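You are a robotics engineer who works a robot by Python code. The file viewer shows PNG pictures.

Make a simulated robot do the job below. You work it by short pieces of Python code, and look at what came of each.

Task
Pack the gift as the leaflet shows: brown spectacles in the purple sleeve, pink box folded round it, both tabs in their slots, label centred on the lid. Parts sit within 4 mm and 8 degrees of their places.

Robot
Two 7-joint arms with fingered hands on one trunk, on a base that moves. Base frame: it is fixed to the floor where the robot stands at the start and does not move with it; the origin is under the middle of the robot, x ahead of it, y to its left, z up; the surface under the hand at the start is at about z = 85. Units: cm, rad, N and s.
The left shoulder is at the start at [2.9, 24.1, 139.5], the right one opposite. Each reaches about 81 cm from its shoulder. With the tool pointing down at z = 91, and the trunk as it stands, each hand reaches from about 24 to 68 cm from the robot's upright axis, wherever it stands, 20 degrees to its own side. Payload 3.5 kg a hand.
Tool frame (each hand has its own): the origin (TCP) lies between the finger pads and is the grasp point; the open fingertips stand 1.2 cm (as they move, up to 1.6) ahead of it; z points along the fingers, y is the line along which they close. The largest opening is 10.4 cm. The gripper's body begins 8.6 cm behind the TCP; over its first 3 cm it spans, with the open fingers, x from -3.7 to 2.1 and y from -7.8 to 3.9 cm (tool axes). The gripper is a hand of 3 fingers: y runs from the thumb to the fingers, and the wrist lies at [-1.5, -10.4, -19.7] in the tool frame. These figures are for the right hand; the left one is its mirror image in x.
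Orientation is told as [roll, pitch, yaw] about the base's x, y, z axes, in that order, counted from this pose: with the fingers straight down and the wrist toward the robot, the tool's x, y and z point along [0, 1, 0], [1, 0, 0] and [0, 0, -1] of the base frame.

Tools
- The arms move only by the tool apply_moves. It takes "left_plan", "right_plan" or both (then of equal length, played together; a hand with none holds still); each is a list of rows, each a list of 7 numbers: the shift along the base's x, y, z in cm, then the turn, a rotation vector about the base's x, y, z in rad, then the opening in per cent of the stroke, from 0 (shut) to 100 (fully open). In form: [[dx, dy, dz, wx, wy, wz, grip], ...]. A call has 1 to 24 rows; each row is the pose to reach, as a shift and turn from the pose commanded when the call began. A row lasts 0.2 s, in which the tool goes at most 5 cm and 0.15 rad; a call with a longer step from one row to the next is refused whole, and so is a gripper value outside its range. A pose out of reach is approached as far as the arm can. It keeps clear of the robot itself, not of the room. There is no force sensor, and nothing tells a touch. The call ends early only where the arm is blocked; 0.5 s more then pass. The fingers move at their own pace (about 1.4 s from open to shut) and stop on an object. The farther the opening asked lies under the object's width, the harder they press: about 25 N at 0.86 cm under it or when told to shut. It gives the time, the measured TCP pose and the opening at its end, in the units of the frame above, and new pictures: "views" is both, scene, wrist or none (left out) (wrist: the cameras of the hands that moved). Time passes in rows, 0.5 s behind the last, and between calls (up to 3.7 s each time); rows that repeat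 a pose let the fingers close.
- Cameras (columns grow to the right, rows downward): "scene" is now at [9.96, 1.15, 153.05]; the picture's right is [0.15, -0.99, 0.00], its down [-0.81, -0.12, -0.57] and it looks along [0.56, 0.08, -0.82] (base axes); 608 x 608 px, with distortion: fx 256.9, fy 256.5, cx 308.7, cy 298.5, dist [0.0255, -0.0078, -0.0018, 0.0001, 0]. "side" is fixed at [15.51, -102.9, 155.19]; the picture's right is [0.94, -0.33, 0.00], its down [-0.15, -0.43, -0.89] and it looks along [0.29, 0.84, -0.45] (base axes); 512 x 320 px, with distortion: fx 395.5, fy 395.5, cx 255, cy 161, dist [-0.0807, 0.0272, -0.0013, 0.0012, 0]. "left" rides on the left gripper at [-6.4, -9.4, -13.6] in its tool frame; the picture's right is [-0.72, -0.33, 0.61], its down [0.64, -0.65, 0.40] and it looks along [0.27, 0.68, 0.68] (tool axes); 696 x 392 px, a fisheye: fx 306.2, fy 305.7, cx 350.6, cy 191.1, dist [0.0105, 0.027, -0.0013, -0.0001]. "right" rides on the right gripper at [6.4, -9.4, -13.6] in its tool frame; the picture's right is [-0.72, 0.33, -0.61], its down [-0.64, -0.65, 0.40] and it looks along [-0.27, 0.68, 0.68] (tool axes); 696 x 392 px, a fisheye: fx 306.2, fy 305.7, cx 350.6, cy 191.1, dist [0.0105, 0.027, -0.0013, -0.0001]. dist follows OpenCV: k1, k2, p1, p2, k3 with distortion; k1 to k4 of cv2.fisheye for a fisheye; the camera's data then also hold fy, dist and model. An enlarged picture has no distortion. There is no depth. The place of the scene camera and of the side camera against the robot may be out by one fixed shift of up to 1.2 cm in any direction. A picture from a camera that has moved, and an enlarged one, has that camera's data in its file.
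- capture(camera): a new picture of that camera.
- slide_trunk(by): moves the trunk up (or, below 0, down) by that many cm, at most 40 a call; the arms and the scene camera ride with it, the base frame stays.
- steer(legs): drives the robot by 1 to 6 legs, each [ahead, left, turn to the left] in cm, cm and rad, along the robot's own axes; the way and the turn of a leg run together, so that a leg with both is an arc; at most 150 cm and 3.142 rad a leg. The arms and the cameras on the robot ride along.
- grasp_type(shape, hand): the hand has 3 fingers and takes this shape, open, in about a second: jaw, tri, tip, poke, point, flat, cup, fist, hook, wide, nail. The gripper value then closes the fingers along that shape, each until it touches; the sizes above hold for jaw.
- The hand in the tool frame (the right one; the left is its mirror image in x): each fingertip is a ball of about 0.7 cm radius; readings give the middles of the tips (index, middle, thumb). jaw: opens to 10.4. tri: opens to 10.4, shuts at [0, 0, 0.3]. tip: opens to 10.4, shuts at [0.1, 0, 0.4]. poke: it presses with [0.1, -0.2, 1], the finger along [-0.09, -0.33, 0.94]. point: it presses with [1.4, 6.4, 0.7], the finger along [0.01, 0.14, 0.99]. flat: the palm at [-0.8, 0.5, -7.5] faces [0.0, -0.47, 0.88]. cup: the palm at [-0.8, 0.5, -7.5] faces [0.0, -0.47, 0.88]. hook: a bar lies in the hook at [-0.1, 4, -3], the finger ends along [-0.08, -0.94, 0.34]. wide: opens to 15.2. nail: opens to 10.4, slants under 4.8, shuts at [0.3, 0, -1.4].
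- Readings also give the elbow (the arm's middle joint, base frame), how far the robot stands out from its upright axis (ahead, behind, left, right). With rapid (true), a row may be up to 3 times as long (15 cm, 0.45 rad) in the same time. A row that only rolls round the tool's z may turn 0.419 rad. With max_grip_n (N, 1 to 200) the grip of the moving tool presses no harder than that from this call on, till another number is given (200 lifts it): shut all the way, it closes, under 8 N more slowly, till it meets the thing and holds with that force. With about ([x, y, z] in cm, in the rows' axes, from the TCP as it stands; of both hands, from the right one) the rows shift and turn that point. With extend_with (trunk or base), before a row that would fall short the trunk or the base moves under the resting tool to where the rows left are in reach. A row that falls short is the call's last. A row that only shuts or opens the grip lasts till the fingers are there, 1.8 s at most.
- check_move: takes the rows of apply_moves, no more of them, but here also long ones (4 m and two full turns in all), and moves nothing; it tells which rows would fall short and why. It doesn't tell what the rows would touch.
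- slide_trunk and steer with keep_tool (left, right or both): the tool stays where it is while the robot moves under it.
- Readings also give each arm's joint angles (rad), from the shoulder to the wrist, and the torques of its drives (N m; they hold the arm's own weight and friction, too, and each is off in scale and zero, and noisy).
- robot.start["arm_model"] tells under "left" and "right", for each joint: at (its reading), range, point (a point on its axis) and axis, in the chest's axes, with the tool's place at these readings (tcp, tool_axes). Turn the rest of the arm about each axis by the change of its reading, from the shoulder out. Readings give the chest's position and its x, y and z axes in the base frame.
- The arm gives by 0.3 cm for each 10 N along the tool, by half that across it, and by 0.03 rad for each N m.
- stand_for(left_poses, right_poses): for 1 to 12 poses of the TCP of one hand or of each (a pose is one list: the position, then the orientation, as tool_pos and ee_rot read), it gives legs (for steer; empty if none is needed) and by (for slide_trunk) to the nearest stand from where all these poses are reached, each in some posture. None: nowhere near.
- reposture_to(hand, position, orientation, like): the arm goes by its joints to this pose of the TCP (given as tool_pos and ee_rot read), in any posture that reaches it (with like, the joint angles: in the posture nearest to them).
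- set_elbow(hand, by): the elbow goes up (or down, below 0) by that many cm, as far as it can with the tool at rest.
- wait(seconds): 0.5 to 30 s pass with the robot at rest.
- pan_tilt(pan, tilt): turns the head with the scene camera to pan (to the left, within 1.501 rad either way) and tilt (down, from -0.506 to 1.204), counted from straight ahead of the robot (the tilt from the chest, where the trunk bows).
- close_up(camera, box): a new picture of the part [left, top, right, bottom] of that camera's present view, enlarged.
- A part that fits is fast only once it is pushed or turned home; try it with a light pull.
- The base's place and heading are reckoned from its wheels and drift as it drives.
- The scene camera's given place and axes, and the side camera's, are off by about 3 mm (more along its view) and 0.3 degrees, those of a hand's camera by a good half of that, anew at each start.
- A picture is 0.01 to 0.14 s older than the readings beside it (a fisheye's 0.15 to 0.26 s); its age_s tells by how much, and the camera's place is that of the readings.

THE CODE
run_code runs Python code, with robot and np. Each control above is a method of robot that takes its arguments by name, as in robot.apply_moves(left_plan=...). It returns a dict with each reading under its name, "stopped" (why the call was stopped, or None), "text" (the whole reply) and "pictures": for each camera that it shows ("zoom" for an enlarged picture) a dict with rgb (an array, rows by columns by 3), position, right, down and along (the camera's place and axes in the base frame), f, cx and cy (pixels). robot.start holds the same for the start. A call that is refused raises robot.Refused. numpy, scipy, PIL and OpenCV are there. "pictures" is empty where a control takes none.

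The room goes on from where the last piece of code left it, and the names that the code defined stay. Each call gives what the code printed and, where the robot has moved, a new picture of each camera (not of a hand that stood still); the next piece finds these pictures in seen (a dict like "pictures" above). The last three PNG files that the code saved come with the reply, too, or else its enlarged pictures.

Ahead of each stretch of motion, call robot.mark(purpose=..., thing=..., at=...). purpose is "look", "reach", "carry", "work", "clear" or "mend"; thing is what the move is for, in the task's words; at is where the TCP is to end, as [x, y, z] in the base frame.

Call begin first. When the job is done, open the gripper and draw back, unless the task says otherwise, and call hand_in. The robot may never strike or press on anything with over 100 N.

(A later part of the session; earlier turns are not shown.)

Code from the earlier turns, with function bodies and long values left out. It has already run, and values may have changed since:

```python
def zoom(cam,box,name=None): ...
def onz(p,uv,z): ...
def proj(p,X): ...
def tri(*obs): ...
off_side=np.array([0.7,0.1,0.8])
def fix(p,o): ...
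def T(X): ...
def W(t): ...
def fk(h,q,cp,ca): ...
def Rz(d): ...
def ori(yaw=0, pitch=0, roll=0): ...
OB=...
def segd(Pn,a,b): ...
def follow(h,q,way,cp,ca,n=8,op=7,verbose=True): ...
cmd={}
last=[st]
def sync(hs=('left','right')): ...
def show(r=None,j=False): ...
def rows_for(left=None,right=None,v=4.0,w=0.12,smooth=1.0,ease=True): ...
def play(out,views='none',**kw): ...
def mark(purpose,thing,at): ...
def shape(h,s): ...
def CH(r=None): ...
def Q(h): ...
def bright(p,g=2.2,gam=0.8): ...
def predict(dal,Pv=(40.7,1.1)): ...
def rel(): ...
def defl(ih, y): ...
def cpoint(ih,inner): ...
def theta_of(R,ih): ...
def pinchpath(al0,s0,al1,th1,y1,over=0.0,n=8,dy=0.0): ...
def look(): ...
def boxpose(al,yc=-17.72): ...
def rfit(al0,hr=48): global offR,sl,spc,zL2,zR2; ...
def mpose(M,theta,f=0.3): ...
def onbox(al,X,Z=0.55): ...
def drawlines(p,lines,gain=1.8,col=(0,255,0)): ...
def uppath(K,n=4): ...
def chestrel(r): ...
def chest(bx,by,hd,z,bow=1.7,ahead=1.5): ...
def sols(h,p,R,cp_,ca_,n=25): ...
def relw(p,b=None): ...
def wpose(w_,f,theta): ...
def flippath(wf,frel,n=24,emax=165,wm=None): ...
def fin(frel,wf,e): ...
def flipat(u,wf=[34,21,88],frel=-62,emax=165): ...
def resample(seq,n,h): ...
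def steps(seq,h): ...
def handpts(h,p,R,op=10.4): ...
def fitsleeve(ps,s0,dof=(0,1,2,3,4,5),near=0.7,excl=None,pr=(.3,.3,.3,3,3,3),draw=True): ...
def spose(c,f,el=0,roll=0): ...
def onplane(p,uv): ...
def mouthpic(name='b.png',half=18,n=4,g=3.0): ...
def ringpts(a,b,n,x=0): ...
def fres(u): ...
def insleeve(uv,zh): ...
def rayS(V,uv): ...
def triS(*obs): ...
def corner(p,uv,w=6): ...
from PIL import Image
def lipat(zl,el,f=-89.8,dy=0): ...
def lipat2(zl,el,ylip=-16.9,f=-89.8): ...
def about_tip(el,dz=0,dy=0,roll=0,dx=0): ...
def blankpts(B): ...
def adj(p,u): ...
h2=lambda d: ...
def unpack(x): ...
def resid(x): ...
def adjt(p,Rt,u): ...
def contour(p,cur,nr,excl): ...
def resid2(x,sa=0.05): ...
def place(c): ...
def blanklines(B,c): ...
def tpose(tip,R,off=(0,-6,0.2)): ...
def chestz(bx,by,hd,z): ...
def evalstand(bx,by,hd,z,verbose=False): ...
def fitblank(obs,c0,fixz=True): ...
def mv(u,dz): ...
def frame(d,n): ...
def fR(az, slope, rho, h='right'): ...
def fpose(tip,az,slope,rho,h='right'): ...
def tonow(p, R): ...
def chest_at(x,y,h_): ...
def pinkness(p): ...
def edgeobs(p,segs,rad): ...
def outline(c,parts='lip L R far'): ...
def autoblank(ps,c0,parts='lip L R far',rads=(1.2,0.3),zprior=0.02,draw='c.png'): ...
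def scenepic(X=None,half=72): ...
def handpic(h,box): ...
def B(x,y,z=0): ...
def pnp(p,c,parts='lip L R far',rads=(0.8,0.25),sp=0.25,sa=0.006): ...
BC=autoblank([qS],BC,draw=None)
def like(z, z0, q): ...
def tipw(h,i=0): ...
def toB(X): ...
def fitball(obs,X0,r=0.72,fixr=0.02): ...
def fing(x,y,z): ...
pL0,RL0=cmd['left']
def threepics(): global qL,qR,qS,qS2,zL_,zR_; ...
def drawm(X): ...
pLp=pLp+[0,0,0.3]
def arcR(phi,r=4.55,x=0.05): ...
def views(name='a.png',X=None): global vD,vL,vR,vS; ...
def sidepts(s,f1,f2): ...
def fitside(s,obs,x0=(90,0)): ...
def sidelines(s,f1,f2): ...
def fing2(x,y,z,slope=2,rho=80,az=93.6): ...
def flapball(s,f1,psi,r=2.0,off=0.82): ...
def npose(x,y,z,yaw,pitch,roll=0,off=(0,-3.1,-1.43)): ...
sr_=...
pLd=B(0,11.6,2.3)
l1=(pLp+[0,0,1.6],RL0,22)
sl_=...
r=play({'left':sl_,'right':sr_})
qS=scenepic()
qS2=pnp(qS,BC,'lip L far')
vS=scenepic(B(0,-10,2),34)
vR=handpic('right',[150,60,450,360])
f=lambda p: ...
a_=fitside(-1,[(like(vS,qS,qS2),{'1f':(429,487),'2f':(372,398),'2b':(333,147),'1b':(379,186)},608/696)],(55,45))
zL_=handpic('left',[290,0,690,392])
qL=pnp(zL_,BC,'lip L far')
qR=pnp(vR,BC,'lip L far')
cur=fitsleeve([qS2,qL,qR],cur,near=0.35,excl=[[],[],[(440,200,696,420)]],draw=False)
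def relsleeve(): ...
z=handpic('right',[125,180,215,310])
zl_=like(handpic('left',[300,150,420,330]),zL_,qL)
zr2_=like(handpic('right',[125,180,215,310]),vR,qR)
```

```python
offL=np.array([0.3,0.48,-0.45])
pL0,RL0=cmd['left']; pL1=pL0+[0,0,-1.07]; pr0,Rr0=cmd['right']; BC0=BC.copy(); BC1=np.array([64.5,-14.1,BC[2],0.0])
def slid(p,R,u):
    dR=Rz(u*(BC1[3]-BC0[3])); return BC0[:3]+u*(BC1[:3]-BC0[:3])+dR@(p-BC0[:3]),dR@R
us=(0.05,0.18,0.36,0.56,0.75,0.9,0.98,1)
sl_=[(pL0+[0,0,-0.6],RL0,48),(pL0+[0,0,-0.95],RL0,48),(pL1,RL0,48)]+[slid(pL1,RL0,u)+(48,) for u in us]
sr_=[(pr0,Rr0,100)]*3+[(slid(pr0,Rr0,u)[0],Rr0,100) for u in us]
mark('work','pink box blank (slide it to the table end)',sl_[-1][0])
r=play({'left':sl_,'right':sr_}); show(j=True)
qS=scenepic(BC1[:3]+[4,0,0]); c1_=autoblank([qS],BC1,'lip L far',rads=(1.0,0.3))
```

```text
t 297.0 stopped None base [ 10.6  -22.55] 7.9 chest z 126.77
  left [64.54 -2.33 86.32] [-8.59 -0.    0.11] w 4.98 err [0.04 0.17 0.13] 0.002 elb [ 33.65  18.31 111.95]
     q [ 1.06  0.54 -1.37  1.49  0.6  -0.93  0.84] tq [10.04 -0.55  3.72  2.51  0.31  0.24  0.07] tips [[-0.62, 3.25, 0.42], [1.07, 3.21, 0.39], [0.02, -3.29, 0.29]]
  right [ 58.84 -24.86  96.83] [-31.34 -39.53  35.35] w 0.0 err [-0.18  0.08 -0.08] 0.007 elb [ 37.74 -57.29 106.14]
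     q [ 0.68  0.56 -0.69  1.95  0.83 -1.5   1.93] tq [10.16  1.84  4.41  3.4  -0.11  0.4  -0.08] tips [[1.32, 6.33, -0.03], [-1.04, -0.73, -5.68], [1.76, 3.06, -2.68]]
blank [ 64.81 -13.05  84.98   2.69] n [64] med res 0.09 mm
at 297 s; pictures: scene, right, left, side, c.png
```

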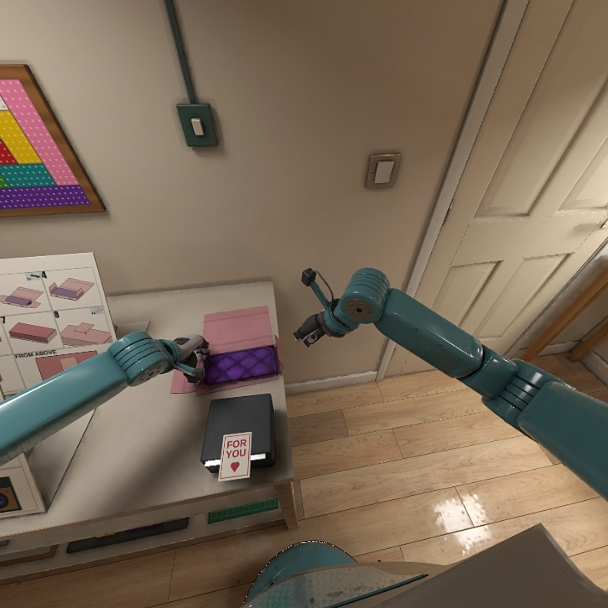

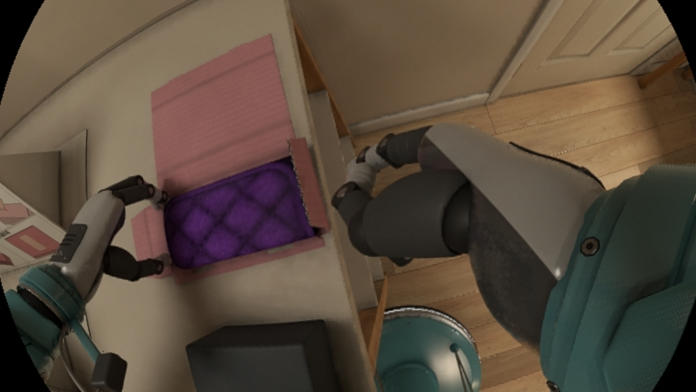

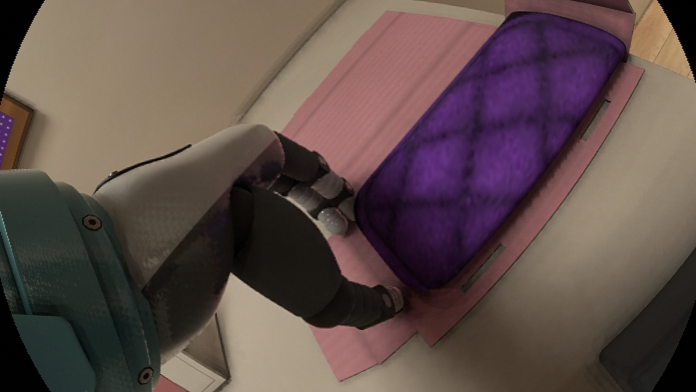

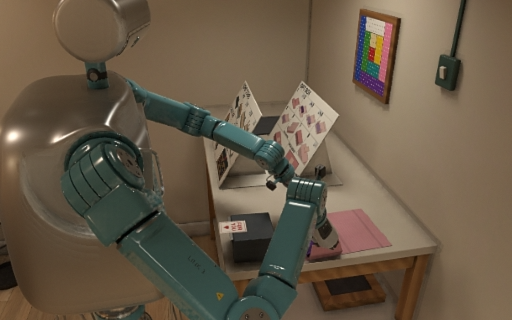

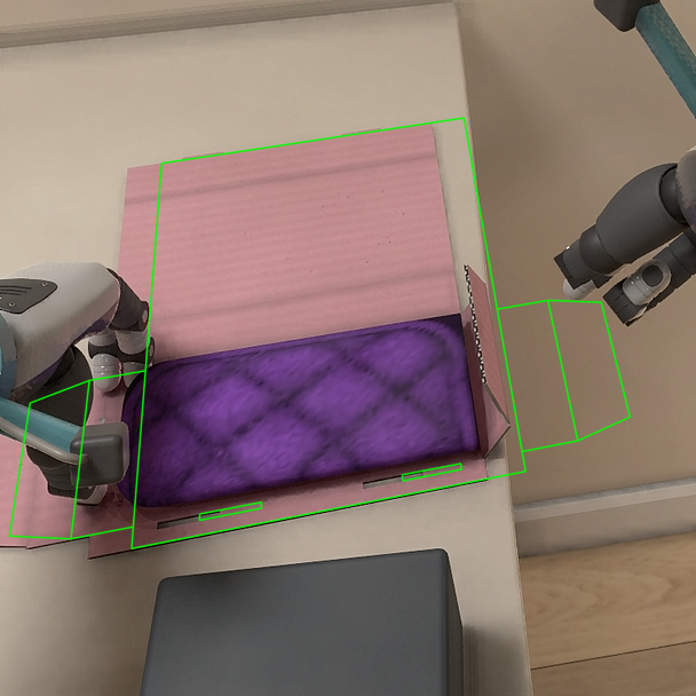

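```python
BC=autoblank([qS],np.array([64.7,-11.0,BC0[2],2.7]),'lip L far',rads=(1.0,0.4,0.25)); BC[2]=BC0[2]
qS2=pnp(qS,BC,'lip L far'); zL_=handpic('left',[290,0,690,392]); qL=pnp(zL_,BC,'lip L far'); vR=handpic('right',[110,20,400,310]); qR=pnp(vR,BC,'lip L far')
Rd=Rz(BC[3]-90); cur=fitsleeve([qS2,qL,qR],(B(-0.2,-9.6,1.2),Rd),near=0.7,excl=[[(0,290,140,450),(405,200,608,450)],[],[(440,200,696,520)]]); relsleeve()
z=handpic('left',[300,150,440,330]); Image.fromarray(bright(z,1.6)).save('b.png')
```

```text
blank [ 64.73 -10.97  84.96   2.78] n [130] med res 0.16 mm
pnp n 129 shift [0.16 0.14 0.33] rot deg [-0.12  0.25 -0.03] med 0.16 mm
pnp n 126 shift [ 0.33  0.34 -0.06] rot deg [-0.3   0.34 -0.19] med 0.17 mm
pnp n 154 shift [ 0.11 -0.12 -0.13] rot deg [ 0.56  0.05 -0.13] med 0.22 mm
sleeve centre [ 64.38 -11.74  86.17] mouth [ 64.67 -20.69  86.19] yaw -88.1 elev 0.2 roll 2.2 res 0.51 mm [109, 96, 111]
sleeve rel [-0.39 -0.75  1.21] yaw -0.9
at 297 s; pictures: c.png, b.png
```

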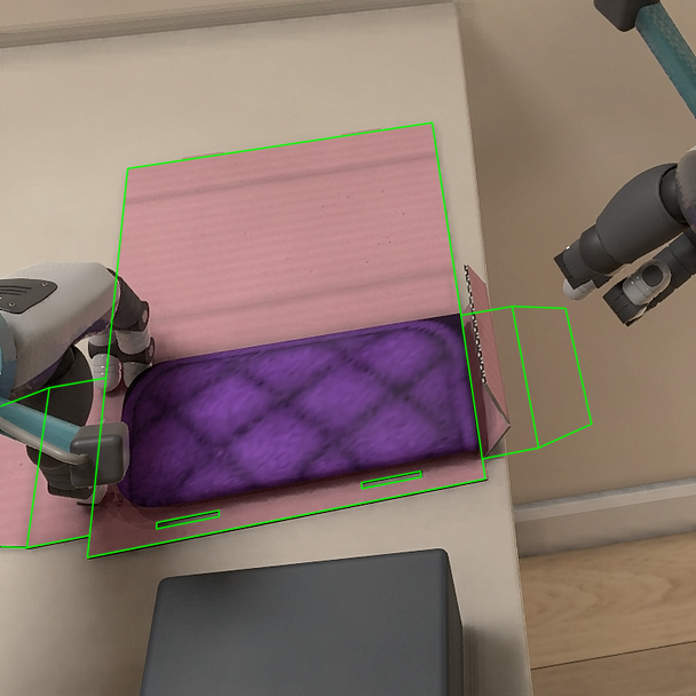

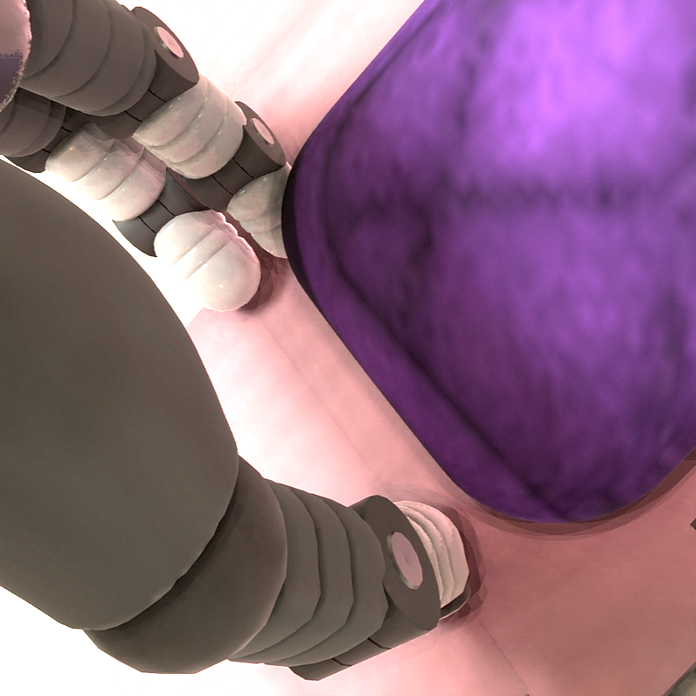

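```python
pL0,RL0=cmd['left']; pr0,Rr0=cmd['right']
sl_=[(pL0+[0,-3.1*u,0],RL0,48) for u in (0.08,0.28,0.55,0.8,0.95,1)]
mark('work','pink box blank (slide it to the table end)',sl_[-1][0])
r=play({'left':sl_}); show(j=True)
qS=scenepic(np.array([68,-13,85.])); BC=autoblank([qS],np.array([64.8,-14.0,BC0[2],1.2]),'lip L far',rads=(1.0,0.4,0.25)); BC[2]=BC0[2]
qS2=pnp(qS,BC,'lip L far'); zL_=handpic('left',[290,0,690,392]); qL=pnp(zL_,BC,'lip L far'); vR=handpic('right',[110,20,400,310]); qR=pnp(vR,BC,'lip L far')
Rd=Rz(BC[3]-90); cur=fitsleeve([qS2,qL,qR],(B(-0.4,-9.7,1.2),Rd),near=0.6,excl=[[(0,290,150,450),(425,200,608,450)],[],[(440,200,696,520)]],draw=False); relsleeve()
```

```text
t 298.6 stopped None base [ 10.6  -22.55] 7.9 chest z 126.77
  left [64.5  -5.48 86.37] [-8.53 -0.34  0.11] w 5.08 err [0.   0.12 0.18] 0.007 elb [ 34.34  16.86 111.22]
     q [ 1.06  0.47 -1.37  1.48  0.56 -0.98  0.89] tq [11.4  -0.71  4.38  2.18  0.08  0.56  0.01] tips [[-0.57, 3.3, 0.43], [1.07, 3.21, 0.39], [0.1, -3.31, 0.3]]
  right [ 58.84 -24.83  96.84] [-31.34 -39.53  35.35] w 0.0 err [-0.19  0.11 -0.07] 0.007 elb [ 37.74 -57.29 106.14]
     q [ 0.68  0.56 -0.69  1.95  0.83 -1.5   1.93] tq [ 9.85  2.18  4.46  3.42 -0.11  0.44 -0.06] tips [[1.32, 6.33, -0.03], [-1.04, -0.73, -5.68], [1.76, 3.06, -2.68]]
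blank [ 64.39 -14.03  84.96   1.75] n [145] med res 0.16 mm
pnp n 145 shift [0.04 0.09 0.01] rot deg [-0.04  0.04 -0.04] med 0.21 mm
pnp n 127 shift [0.21 0.3  0.05] rot deg [-0.14  0.16 -0.31] med 0.16 mm
pnp n 139 shift [ 0.17 -0.17 -0.05] rot deg [ 0.6   0.19 -0.15] med 0.24 mm
sleeve centre [ 64.03 -14.78  86.15] mouth [ 64.17 -23.73  86.19] yaw -89.1 elev 0.3 roll 2.0 res 0.57 mm [110, 98, 98]
sleeve rel [-0.39 -0.74  1.19] yaw -0.8
at 299 s; pictures: scene, left, side, c.png
```

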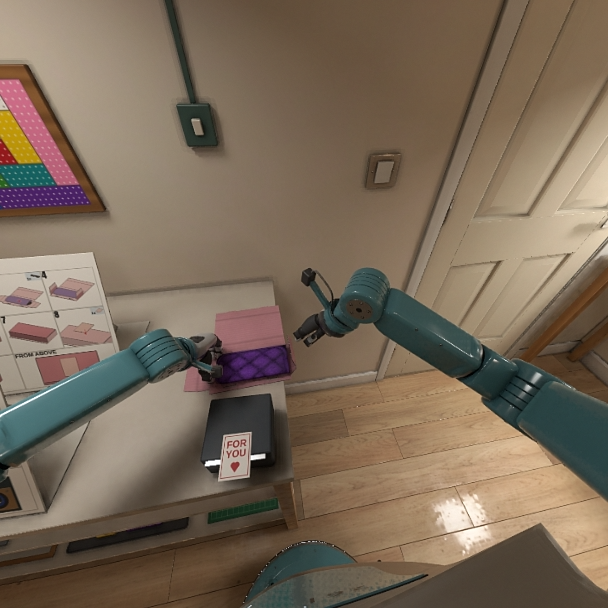

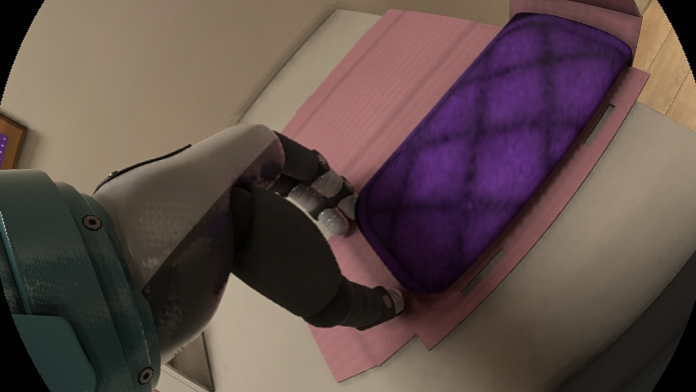

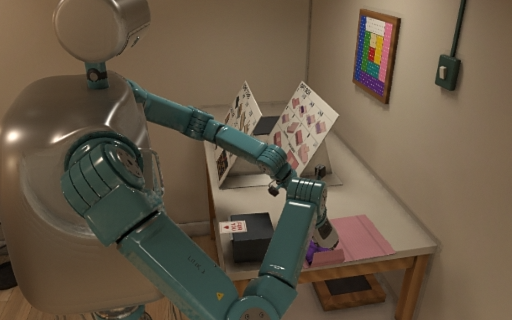

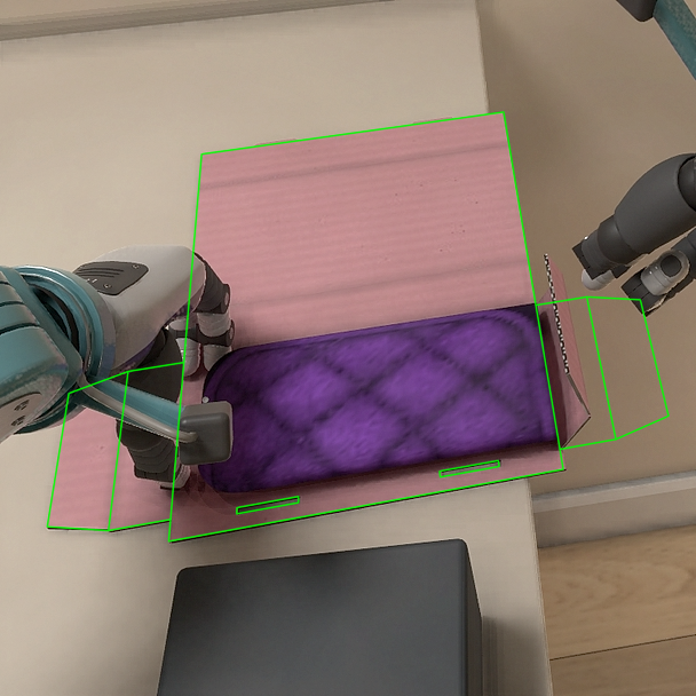

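```python
print(toB(tipw('right')+[0.34,0.07,-0.39]))
az_=90+BC[3]
pL0,RL0=cmd['left']
Pn,Rn=npose(0,16.5,6.0,-55,5)
wl=[(pL0+[0,0.6,1.5],RL0,48),(pL0+[0,2.5,4.0],ori(-25,2),48),(Pn,Rn,48)]
wr=[fing2(-0.3,-9.5,8.3,48,47,az_),fing2(-0.4,-4.2,6.0,53,42,az_),fing2(-0.4,-3.0,3.9,55,40,az_)]
cp,ca=CH(); follow('right',Q('right'),[w[:2] for w in wr],cp,ca); q=follow('left',Q('left'),[w[:2] for w in wl]+[npose(0,16.3,0.6,-55,5)],cp,ca,op=4.8); _,_,pts,_=fk('left',q,cp,ca); print(segd(OB['cone'],pts[3],pts[5]))
out=rows_for(left=wl,right=wr,v=2.5,w=0.12)
for z_ in (3.3,2.95,2.75): out['right'].append(fing2(-0.4,-3.0,z_,55,40,az_)); out['left'].append(out['left'][-1])
mark('reach','left side wall of the pink box',Pn)
r=play(out); show(j=True)
r=shape('left','nail')
```

```text
[ -0.45 -12.62   8.07]
   right [ 58.74 -21.59  96.4 ] [ 0.72  0.47 -0.78  1.93  0.71 -1.54  1.98] err 0.00 elb [ 39.   -54.65 105.51] clr 5.9 ('ttip', 'disp')
   right [ 58.17 -16.42  93.59] [ 0.77  0.33 -0.93  1.81  0.55 -1.53  1.97] err 0.00 elb [ 40.03 -50.06 104.98] clr 2.6 ('ttip', 'disp')
   right [ 58.02 -15.3   91.3 ] [ 0.76  0.29 -0.98  1.75  0.5  -1.48  1.95] err 0.00 elb [ 39.83 -48.99 104.58] clr 0.6 ('ttip', 'disp')
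   left [64.5  -5.   87.69] [ 1.07  0.5  -1.36  1.52  0.58 -1.    0.88] err 0.00 elb [ 34.58  17.34 111.76] clr 1.1 ('ttip', 'table')
   left [64.5  -3.1  90.19] [ 1.15  0.62 -1.39  1.55  0.86 -0.81  0.48] err 0.00 elb [ 33.76  20.49 114.33] clr 2.2 ('ttip', 'table')
   left [65.73 -0.17 89.81] [ 1.17  0.6  -1.35  1.2   1.71 -0.77 -0.75] err 0.00 elb [ 34.43  20.06 114.87] clr 1.9 ('fore', 'cone')
   left [65.74 -0.37 84.41] [ 1.08  0.51 -1.32  1.03  1.75 -0.72 -0.91] err 0.00 elb [ 34.58  17.77 112.22] clr 1.9 ('fore', 'cone')
7.531998344729541
t 302.6 stopped None base [ 10.6  -22.55] 7.9 chest z 126.65
  left [65.86 -0.04 89.82] [-55.17   5.1    0.06] w 4.91 err [0.13 0.13 0.01] 0.004 elb [ 34.53  19.89 114.94]
     q [ 1.17  0.59 -1.33  1.18  1.71 -0.78 -0.77] tq [13.67  1.01  6.03  1.49  0.44  0.37  0.  ] tips [[-0.58, 3.3, 0.34], [1.07, 3.21, 0.39], [0.01, -3.28, 0.33]]
  right [ 58.16 -15.1   90.61] [-28.36 -27.1   30.02] w 0.0 err [0.13 0.2  0.46] 0.029 elb [ 39.58 -48.74 104.3 ]
     q [ 0.75  0.29 -0.99  1.74  0.46 -1.46  1.96] tq [ 6.15  0.76  1.49  0.58  0.36 -0.45 -0.04] tips [[1.49, 6.2, -0.02], [-1.04, -0.73, -5.68], [1.76, 3.06, -2.68]]
left nail 9.33 [[-0.02, 5.76, 0.32], [0.86, -0.32, -4.25], [0.02, -5.94, 0.22]] None
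at 304 s; pictures: scene, right, left, side
```

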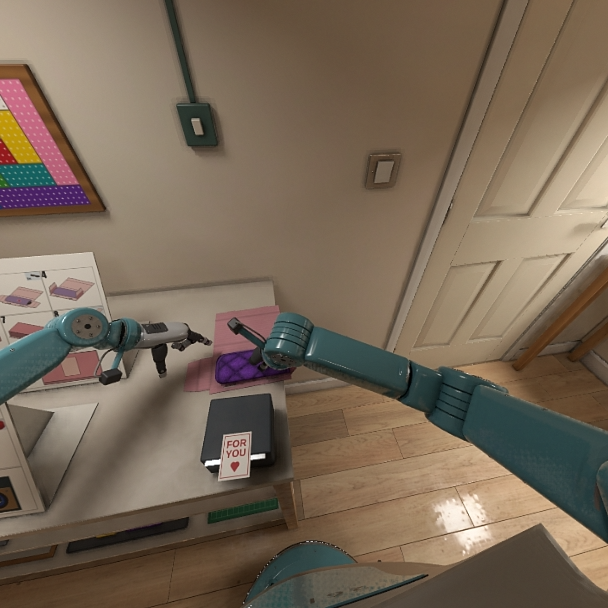

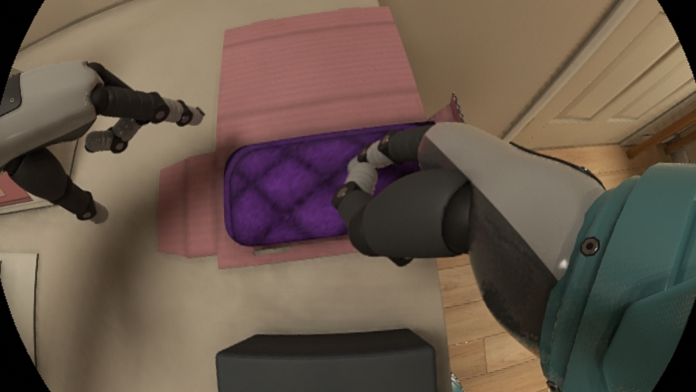

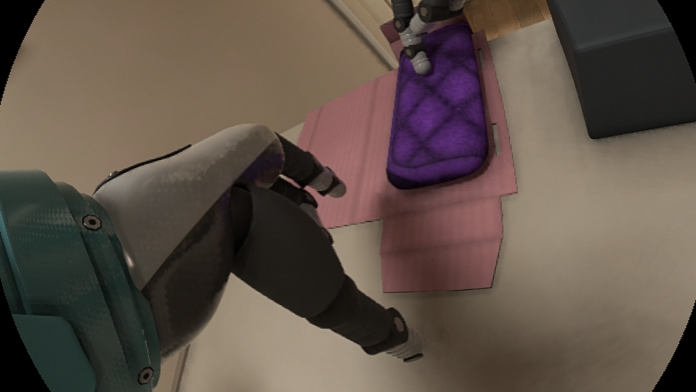

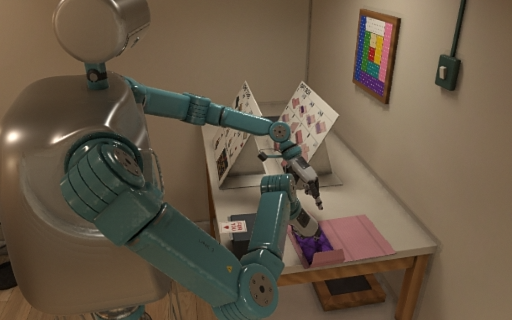

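```python
sync(('left',)) if False else None
sl_=[(Pn,Rn,44)]+[npose(0,16.4,z_,-55,5)+(44,) for z_ in (5.2,4.0,3.0,2.4,2.2)]
mark('reach','left side wall of the pink box',sl_[-1][0])
r=play({'left':sl_}); show(j=True)
qS=scenepic(B(2,5,0)); qS2=pnp(qS,BC,'lip L far'); zL_=handpic('left',[290,0,600,392]); qL=pnp(zL_,BC,'lip L far'); vR=handpic('right',[90,20,400,330]); qR=pnp(vR,BC,'lip L far')
Xk=tipw('left',2); print(toB(Xk),toB(tipw('left',0)))
def zat(h,X,half):
    p=robot.capture(camera=h)['pictures'][h]; u=proj(p,W(X))[0]; H_,W_=p['rgb'].shape[:2]
    u=np.clip(u,half,[W_-half,H_-half]); return handpic(h,[int(u[0]-half),int(u[1]-half),int(u[0]+half),int(u[1]+half)])
nS=like(scenepic(Xk,14),qS,qS2); nL=like(zat('left',Xk,60),zL_,qL); nR=like(zat('right',Xk,33),vR,qR)
for p,n in zip((nS,nL,nR),'abc'): Image.fromarray(bright(p,1.7)).save(n+'.png')
```

```text
t 307.1 stopped None base [ 10.6  -22.55] 7.9 chest z 126.65
  left [65.68 -0.13 85.97] [-55.11   5.1    0.06] w 4.49 err [-0.06  0.15 -0.04] 0.003 elb [ 34.49  18.71 112.92]
     q [ 1.1   0.54 -1.31  1.08  1.73 -0.75 -0.87] tq [14.1   1.32  5.28  2.14  0.37  0.44  0.05] tips [[-0.13, 2.91, -1.4], [0.99, -0.34, -4.73], [-0.06, -3.04, -1.5]]
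  right [ 58.08 -15.05  90.72] [-28.07 -27.1   30.48] w 0.01 err [0.05 0.25 0.57] 0.032 elb [ 39.51 -49.01 104.16]
     q [ 0.75  0.29 -0.99  1.74  0.46 -1.45  1.95] tq [ 5.59  1.3   1.32 -0.15  0.31 -0.78  0.05] tips [[1.51, 6.27, 0.0], [-1.04, -0.73, -5.68], [1.76, 3.06, -2.68]]
pnp n 146 shift [ 0.03  0.11 -0.07] rot deg [ 0.1   0.02 -0.17] med 0.28 mm
pnp n 115 shift [ 0.35  0.43 -0.  ] rot deg [ 0.    0.29 -0.31] med 0.16 mm
pnp n 131 shift [0.24 0.34 0.02] rot deg [ 0.24  0.24 -0.24] med 0.25 mm
[-0.07 16.47  2.23] [ 3.12 11.47  2.66]
at 307 s; pictures: scene, right, left, side, a.png, b.png, c.png
```

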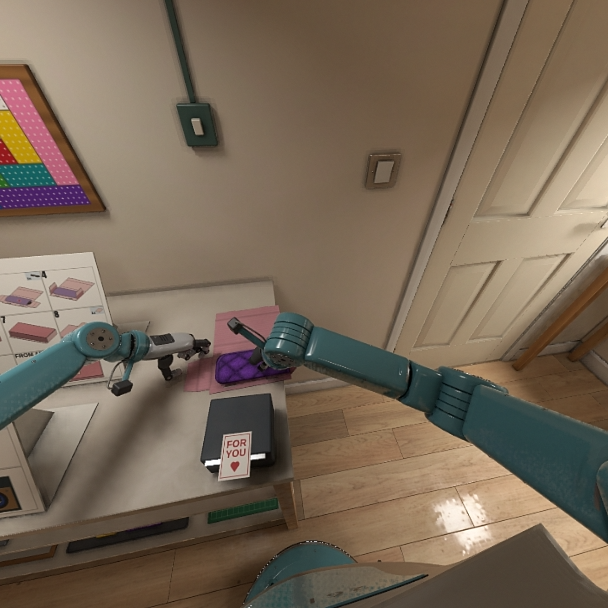

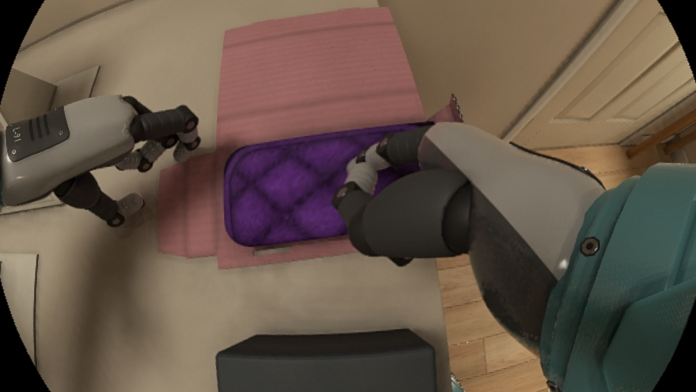

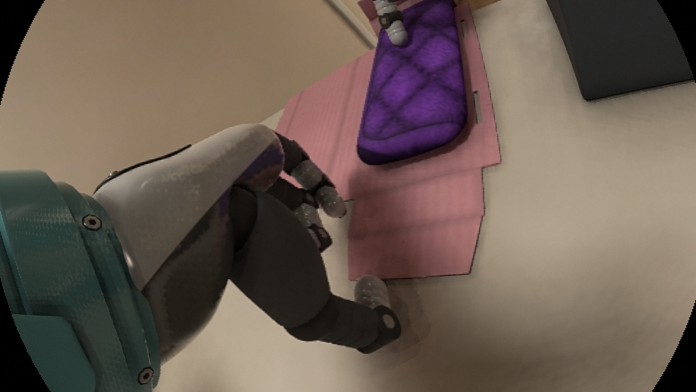

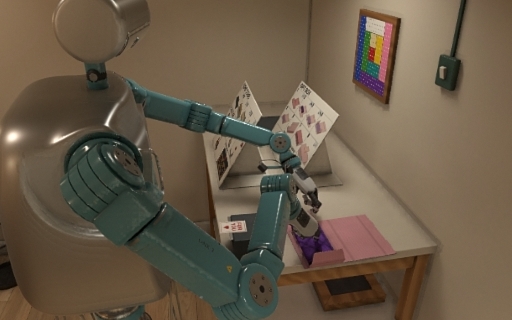

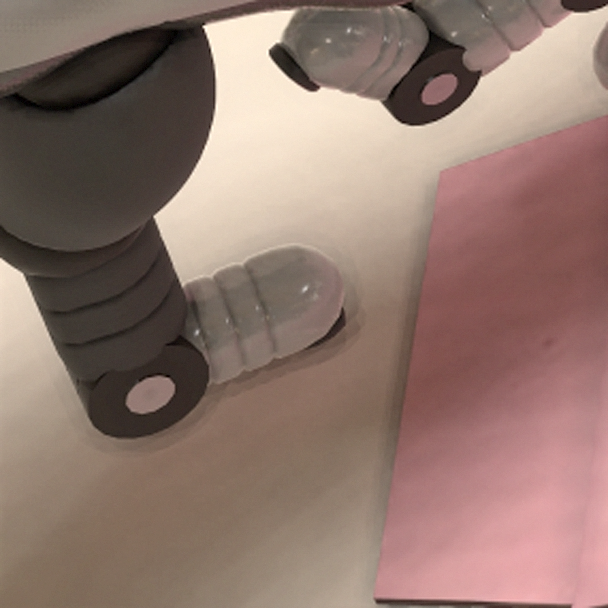

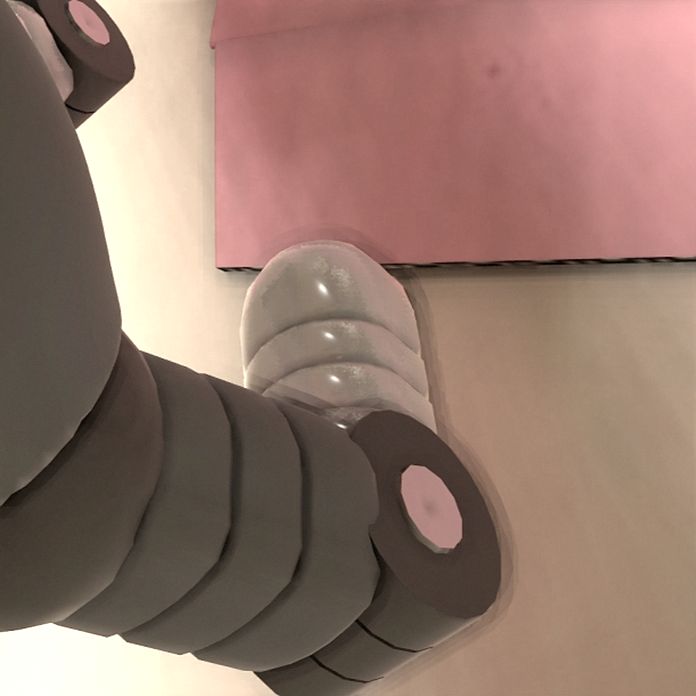

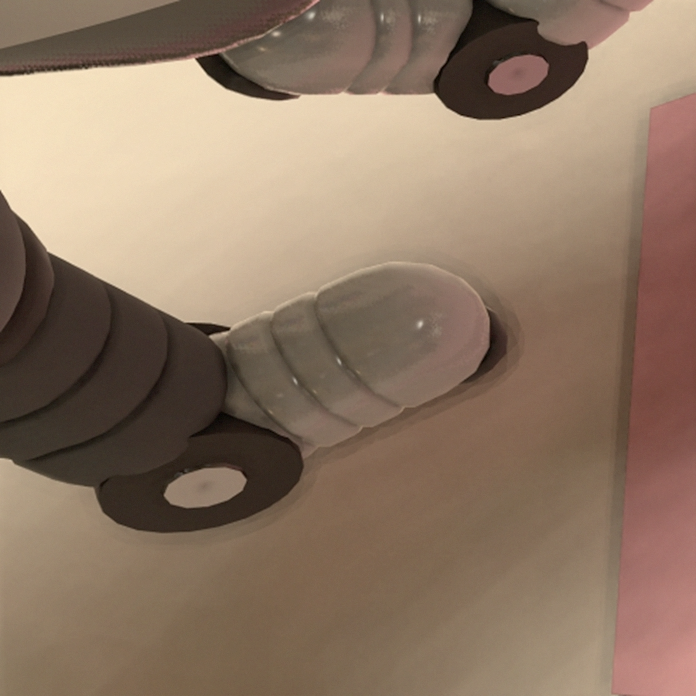

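```python
Xt=fitball([(nS,[(345,295),(338,268),(318,249),(295,244),(339,319)]),(nL,[(244,303),(263,266),(320,240),(373,261),(410,305)]),(nR,[(488,320),(470,285),(432,265),(395,263),(481,358)])],tipw('left',2),r=0.75,fixr=0.05)
X,e=tri((nS,(345,322)),(nR,(505,345))); print('nail',toB(T(X)),e)
X,e=tri((nS,(150,393)),(nL,(432,508)),(nR,(205,487))); print('dip disc',toB(T(X)),e)
for n,(p,u) in {'edge S':(nS,(415,340)),'edge L':(nL,(450,261)),'edge R':(nR,(633,340))}.items(): print(n,toB(T(onz(p,u,BC[2]))))
X,e=tri((nS,(441,171)),(nL,(217,267)),(nR,(651,108))); print('corner',toB(T(X)),e)
print(toB(T(nR['position'])),toB(T(nL['position'])))
```

```text
ball [ 0.36 16.88  2.13] r 0.79 [ 0.02 -0.    0.    0.    0.05  0.03  0.03 -0.01 -0.06  0.   -0.01 -0.01 -0.01 -0.03  0.01  0.02]
nail [ 0.25 16.26  1.37] [0.01 0.01]
dip disc [-1.38 18.43  2.7 ] [0.02 0.02 0.03]
edge S [ 0.62 15.66  0.  ]
edge L [ 0.51 15.67  0.  ]
edge R [ 0.6 15.7  0. ]
corner [ 3.85 15.68 -0.01] [0.   0.01 0.01]
[-8.28 -0.86 23.49] [-8.96 19.73 13.96]
at 307 s; pictures: none, as the robot has not moved
```

```python
pL0,RL0=cmd['left']; tq0=np.array(last[0]['left_joint torques'])
NO=RL0.T@(B(0.25,16.26,1.31)-pL0)   # nail edge in the commanded tool frame
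def nail(x,y,z,yaw=-55,pitch=2.5,g=44): return tpose(B(x,y,z),ori(yaw,pitch,0),NO)+(g,)
sl_=[nail(0.7,16.26,0.7,pitch=4),nail(1.0,16.26,0.1),nail(1.0,16.26,-0.25),nail(1.0,16.2,-0.38),nail(1.0,15.9,-0.38),nail(1.0,15.55,-0.38),nail(1.0,15.25,-0.38)]
mark('work','left side wall of the pink box (nail under its edge)',sl_[-1][0])
r=play({'left':sl_}); show(j=True)
def nailviews(X):
    global nS,nL,nR,qS,qS2,zL_,qL,vR,qR
    qS=scenepic(B(2,5,0)); qS2=pnp(qS,BC,'lip far'); zL_=handpic('left',[290,0,600,392]); qL=pnp(zL_,BC,'lip far'); vR=handpic('right',[90,20,400,330]); qR=pnp(vR,BC,'lip far')
    nS=like(scenepic(X,18),qS,qS2); nL=like(zat('left',X,75),zL_,qL); nR=like(zat('right',X,45),vR,qR)
    for p,n in zip((nS,nL,nR),'abc'): Image.fromarray(drawlines(p,sidelines(1,0,0),1.7)).save(n+'.png')
nailviews(B(0,14.5,0.3))
```

```text
t 309.1 stopped None base [ 10.6  -22.55] 7.9 chest z 126.6
  left [66.58 -0.76 84.57] [-55.11   2.41   0.23] w 4.76 err [0.07 0.48 0.38] 0.005 elb [ 35.73  16.43 112.57]
     q [ 1.11  0.45 -1.32  0.95  1.7  -0.77 -0.89] tq [11.22 -1.83  3.83  3.31  0.88  0.45  0.22] tips [[-0.11, 2.97, -1.35], [0.99, -0.34, -4.73], [0.05, -3.27, -1.4]]
  right [ 58.07 -15.04  90.7 ] [-28.01 -27.22  30.42] w 9.59 err [0.04 0.26 0.55] 0.029 elb [ 39.51 -49.01 104.16]
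     q [ 0.75  0.29 -0.99  1.74  0.46 -1.45  1.95] tq [ 5.93  1.1   1.46  0.53  0.32 -0.81  0.04] tips [[1.51, 6.27, 0.0], [-1.04, -0.73, -5.68], [1.76, 3.06, -2.68]]
pnp n 69 shift [-0.14  0.02  0.  ] rot deg [ 0.22 -0.06 -0.22] med 0.11 mm
pnp n 70 shift [0.45 0.23 0.  ] rot deg [ 0.05  0.02 -0.29] med 0.08 mm
pnp n 58 shift [0.13 0.31 0.06] rot deg [ 0.25 -0.03 -0.2 ] med 0.06 mm
at 309 s; pictures: scene, right, left, side, a.png, b.png, c.png
```

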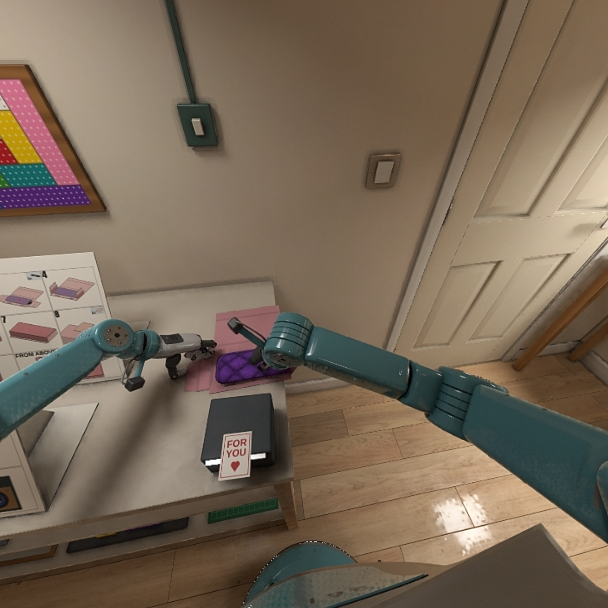

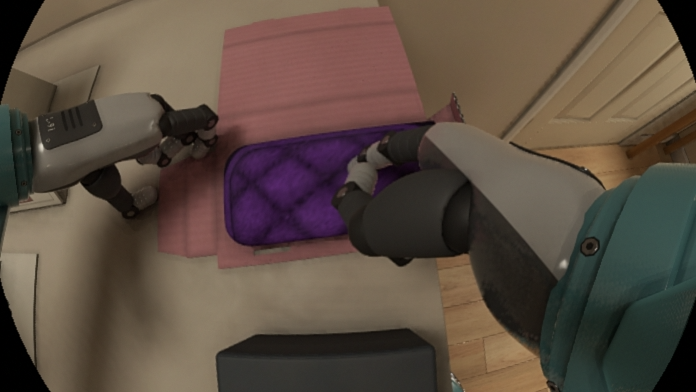

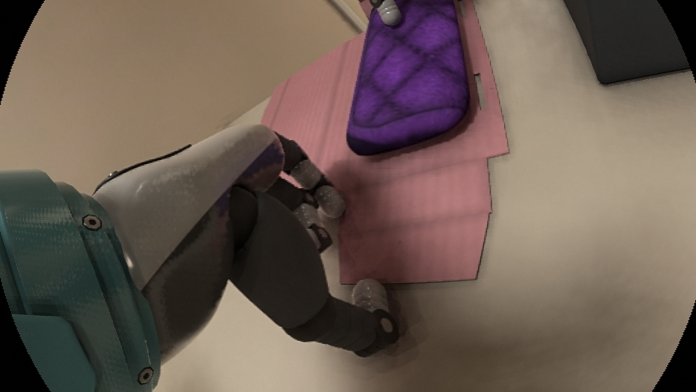

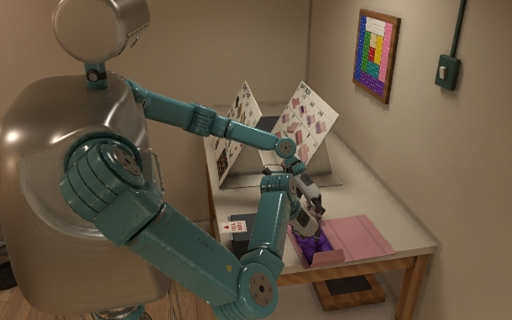

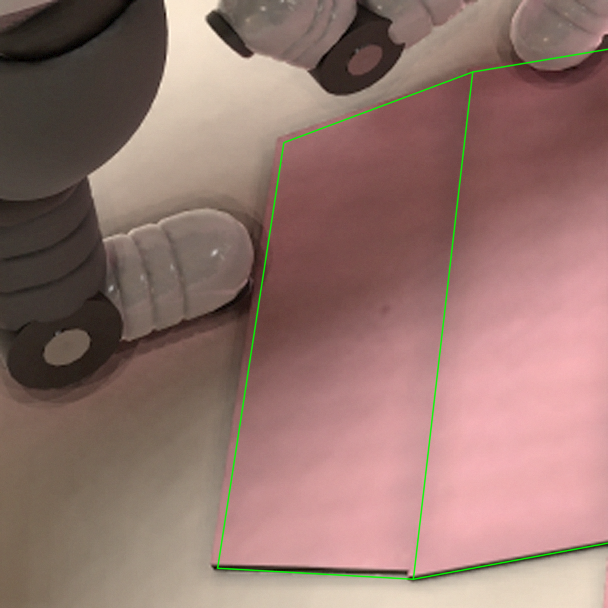

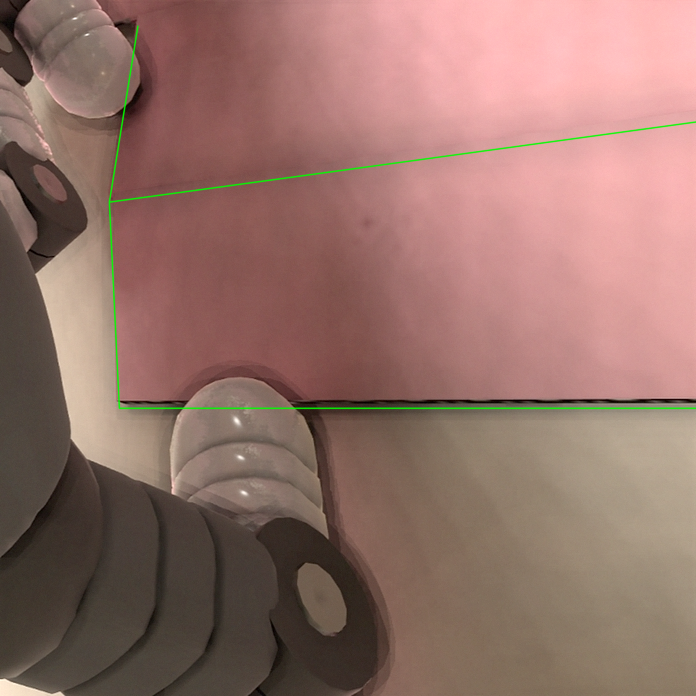

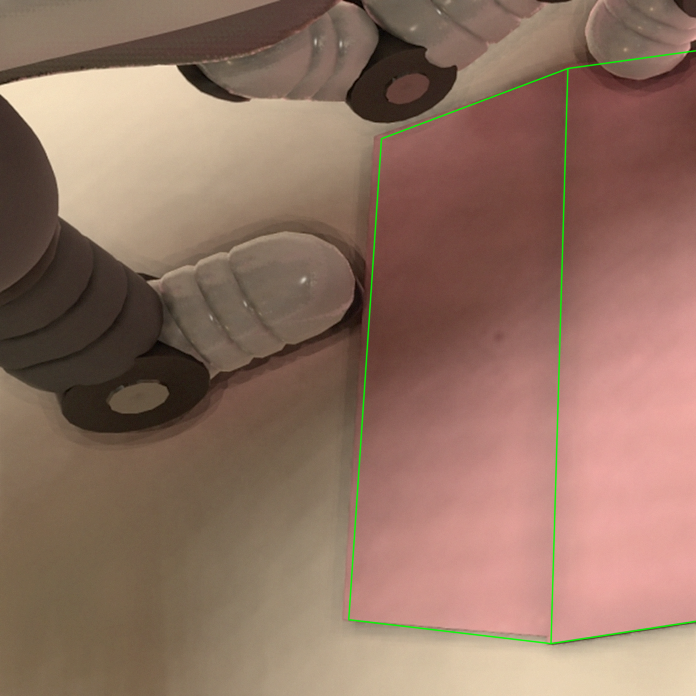

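```python
fitside(1,[(nS,{'2f':(212,565),'2b':(277,138)},1),(nL,{'2b':(119,402)},1),(nR,{'2f':(343,620),'2b':(375,136)},1)],(0,0))
Xt=fitball([(nS,[(252,255),(246,228),(228,212),(205,209),(247,280)]),(nL,[(174,440),(192,398),(240,377),(285,395),(313,440)]),(nR,[(355,283),(340,252),(312,236),(285,232),(348,313)])],tipw('left',2),r=0.78,fixr=0.02)
X,e=tri((nS,(364,60)),(nL,(50,182)),(nR,(407,89))); print('mid dip disc',toB(T(X)),e)
print([toB(tipw('left',i)) for i in range(3)])
z=like(zat('right',B(2,13,2),75),vR,qR); Image.fromarray(bright(z,1.7)).save('a.png')
p0=fix(robot.capture(camera='side')['pictures']['side'],off_side); u=proj(p0,W(B(2,13,3)))[0]; vD=fix(zoom('side',[int(u[0]-40),int(u[1]-25),int(u[0]+40),int(u[1]+25)]),off_side); Image.fromarray(bright(vD,1.7)).resize((1024,640),Image.LANCZOS).save('b.png')
```

```text
wall 1.0 flap -0.0 res px 5.4
ball [ 1.18 16.32  0.72] r 0.81 [-0.07 -0.01  0.03  0.02 -0.06 -0.05 -0.    0.03  0.02  0.04  0.01  0.02  0.02  0.03  0.03  0.04]
mid dip disc [ 3.23 13.48  2.54] [0.04 0.05 0.02]
[array([ 4.09, 10.7 ,  1.08]), array([ 3.11, 14.18,  4.33]), array([ 0.81, 16.01,  0.87])]
at 309 s; pictures: a.png, b.png
```

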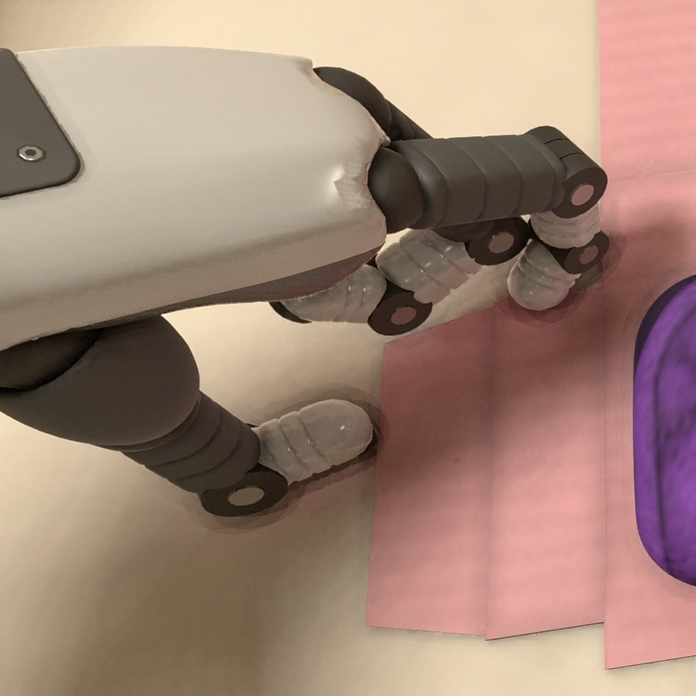

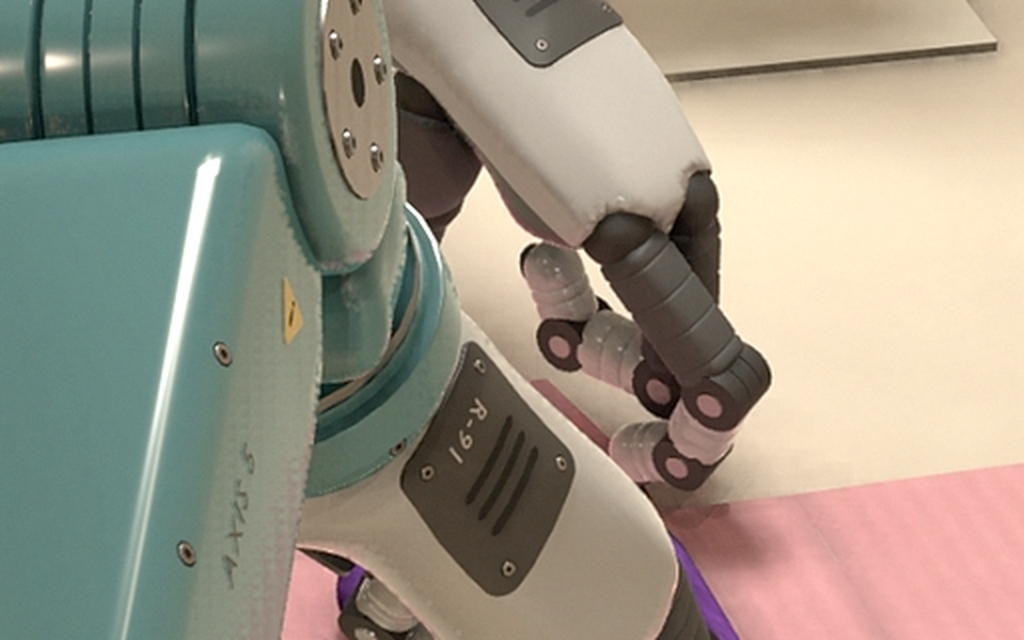

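```python
def narc(phi,r=5.5,x=1.0,pitch=2.5,yaw=-55):
    a=np.radians(phi); return nail(x,9.72+r*np.cos(a),-0.2+r*np.sin(a),yaw,pitch)
sl_=[nail(1.0,15.15,-0.25),narc(2,5.45),narc(6,5.48),narc(12,5.52),narc(18,5.55),narc(22,5.55)]
mark('work','left side wall of the pink box (fold up)',sl_[-1][0])
r=play({'left':sl_}); show(j=True)
nailviews(B(0,14,1.5))
```

```text
t 310.8 stopped None base [ 10.6  -22.55] 7.9 chest z 126.59
  left [66.68 -1.15 86.45] [-55.17   2.46   0.11] w 4.5 err [0.16 0.48 0.  ] 0.004 elb [ 35.57  16.96 113.27]
     q [ 1.14  0.48 -1.33  1.03  1.67 -0.79 -0.81] tq [13.47 -3.24  5.24  3.88  1.45  0.33  0.24] tips [[-0.11, 2.97, -1.35], [0.99, -0.34, -4.73], [-0.14, -2.99, -1.54]]
  right [ 58.2  -15.14  90.68] [-28.53 -27.04  30.25] w 9.59 err [0.17 0.16 0.53] 0.032 elb [ 39.51 -49.01 104.16]
     q [ 0.75  0.29 -0.99  1.74  0.46 -1.46  1.96] tq [ 5.78  0.05  1.18  0.84  0.54 -0.39  0.  ] tips [[1.25, 6.4, -0.11], [-1.04, -0.73, -5.68], [1.76, 3.06, -2.68]]
pnp n 70 shift [-0.15  0.2   0.07] rot deg [ 0.41  0.04 -0.47] med 0.12 mm
pnp n 72 shift [0.36 0.68 0.05] rot deg [ 0.08  0.1  -0.69] med 0.06 mm
pnp n 65 shift [0.21 0.67 0.2 ] rot deg [ 0.35 -0.06 -0.63] med 0.06 mm
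at 311 s; pictures: scene, left, side, a.png, b.png, c.png
```

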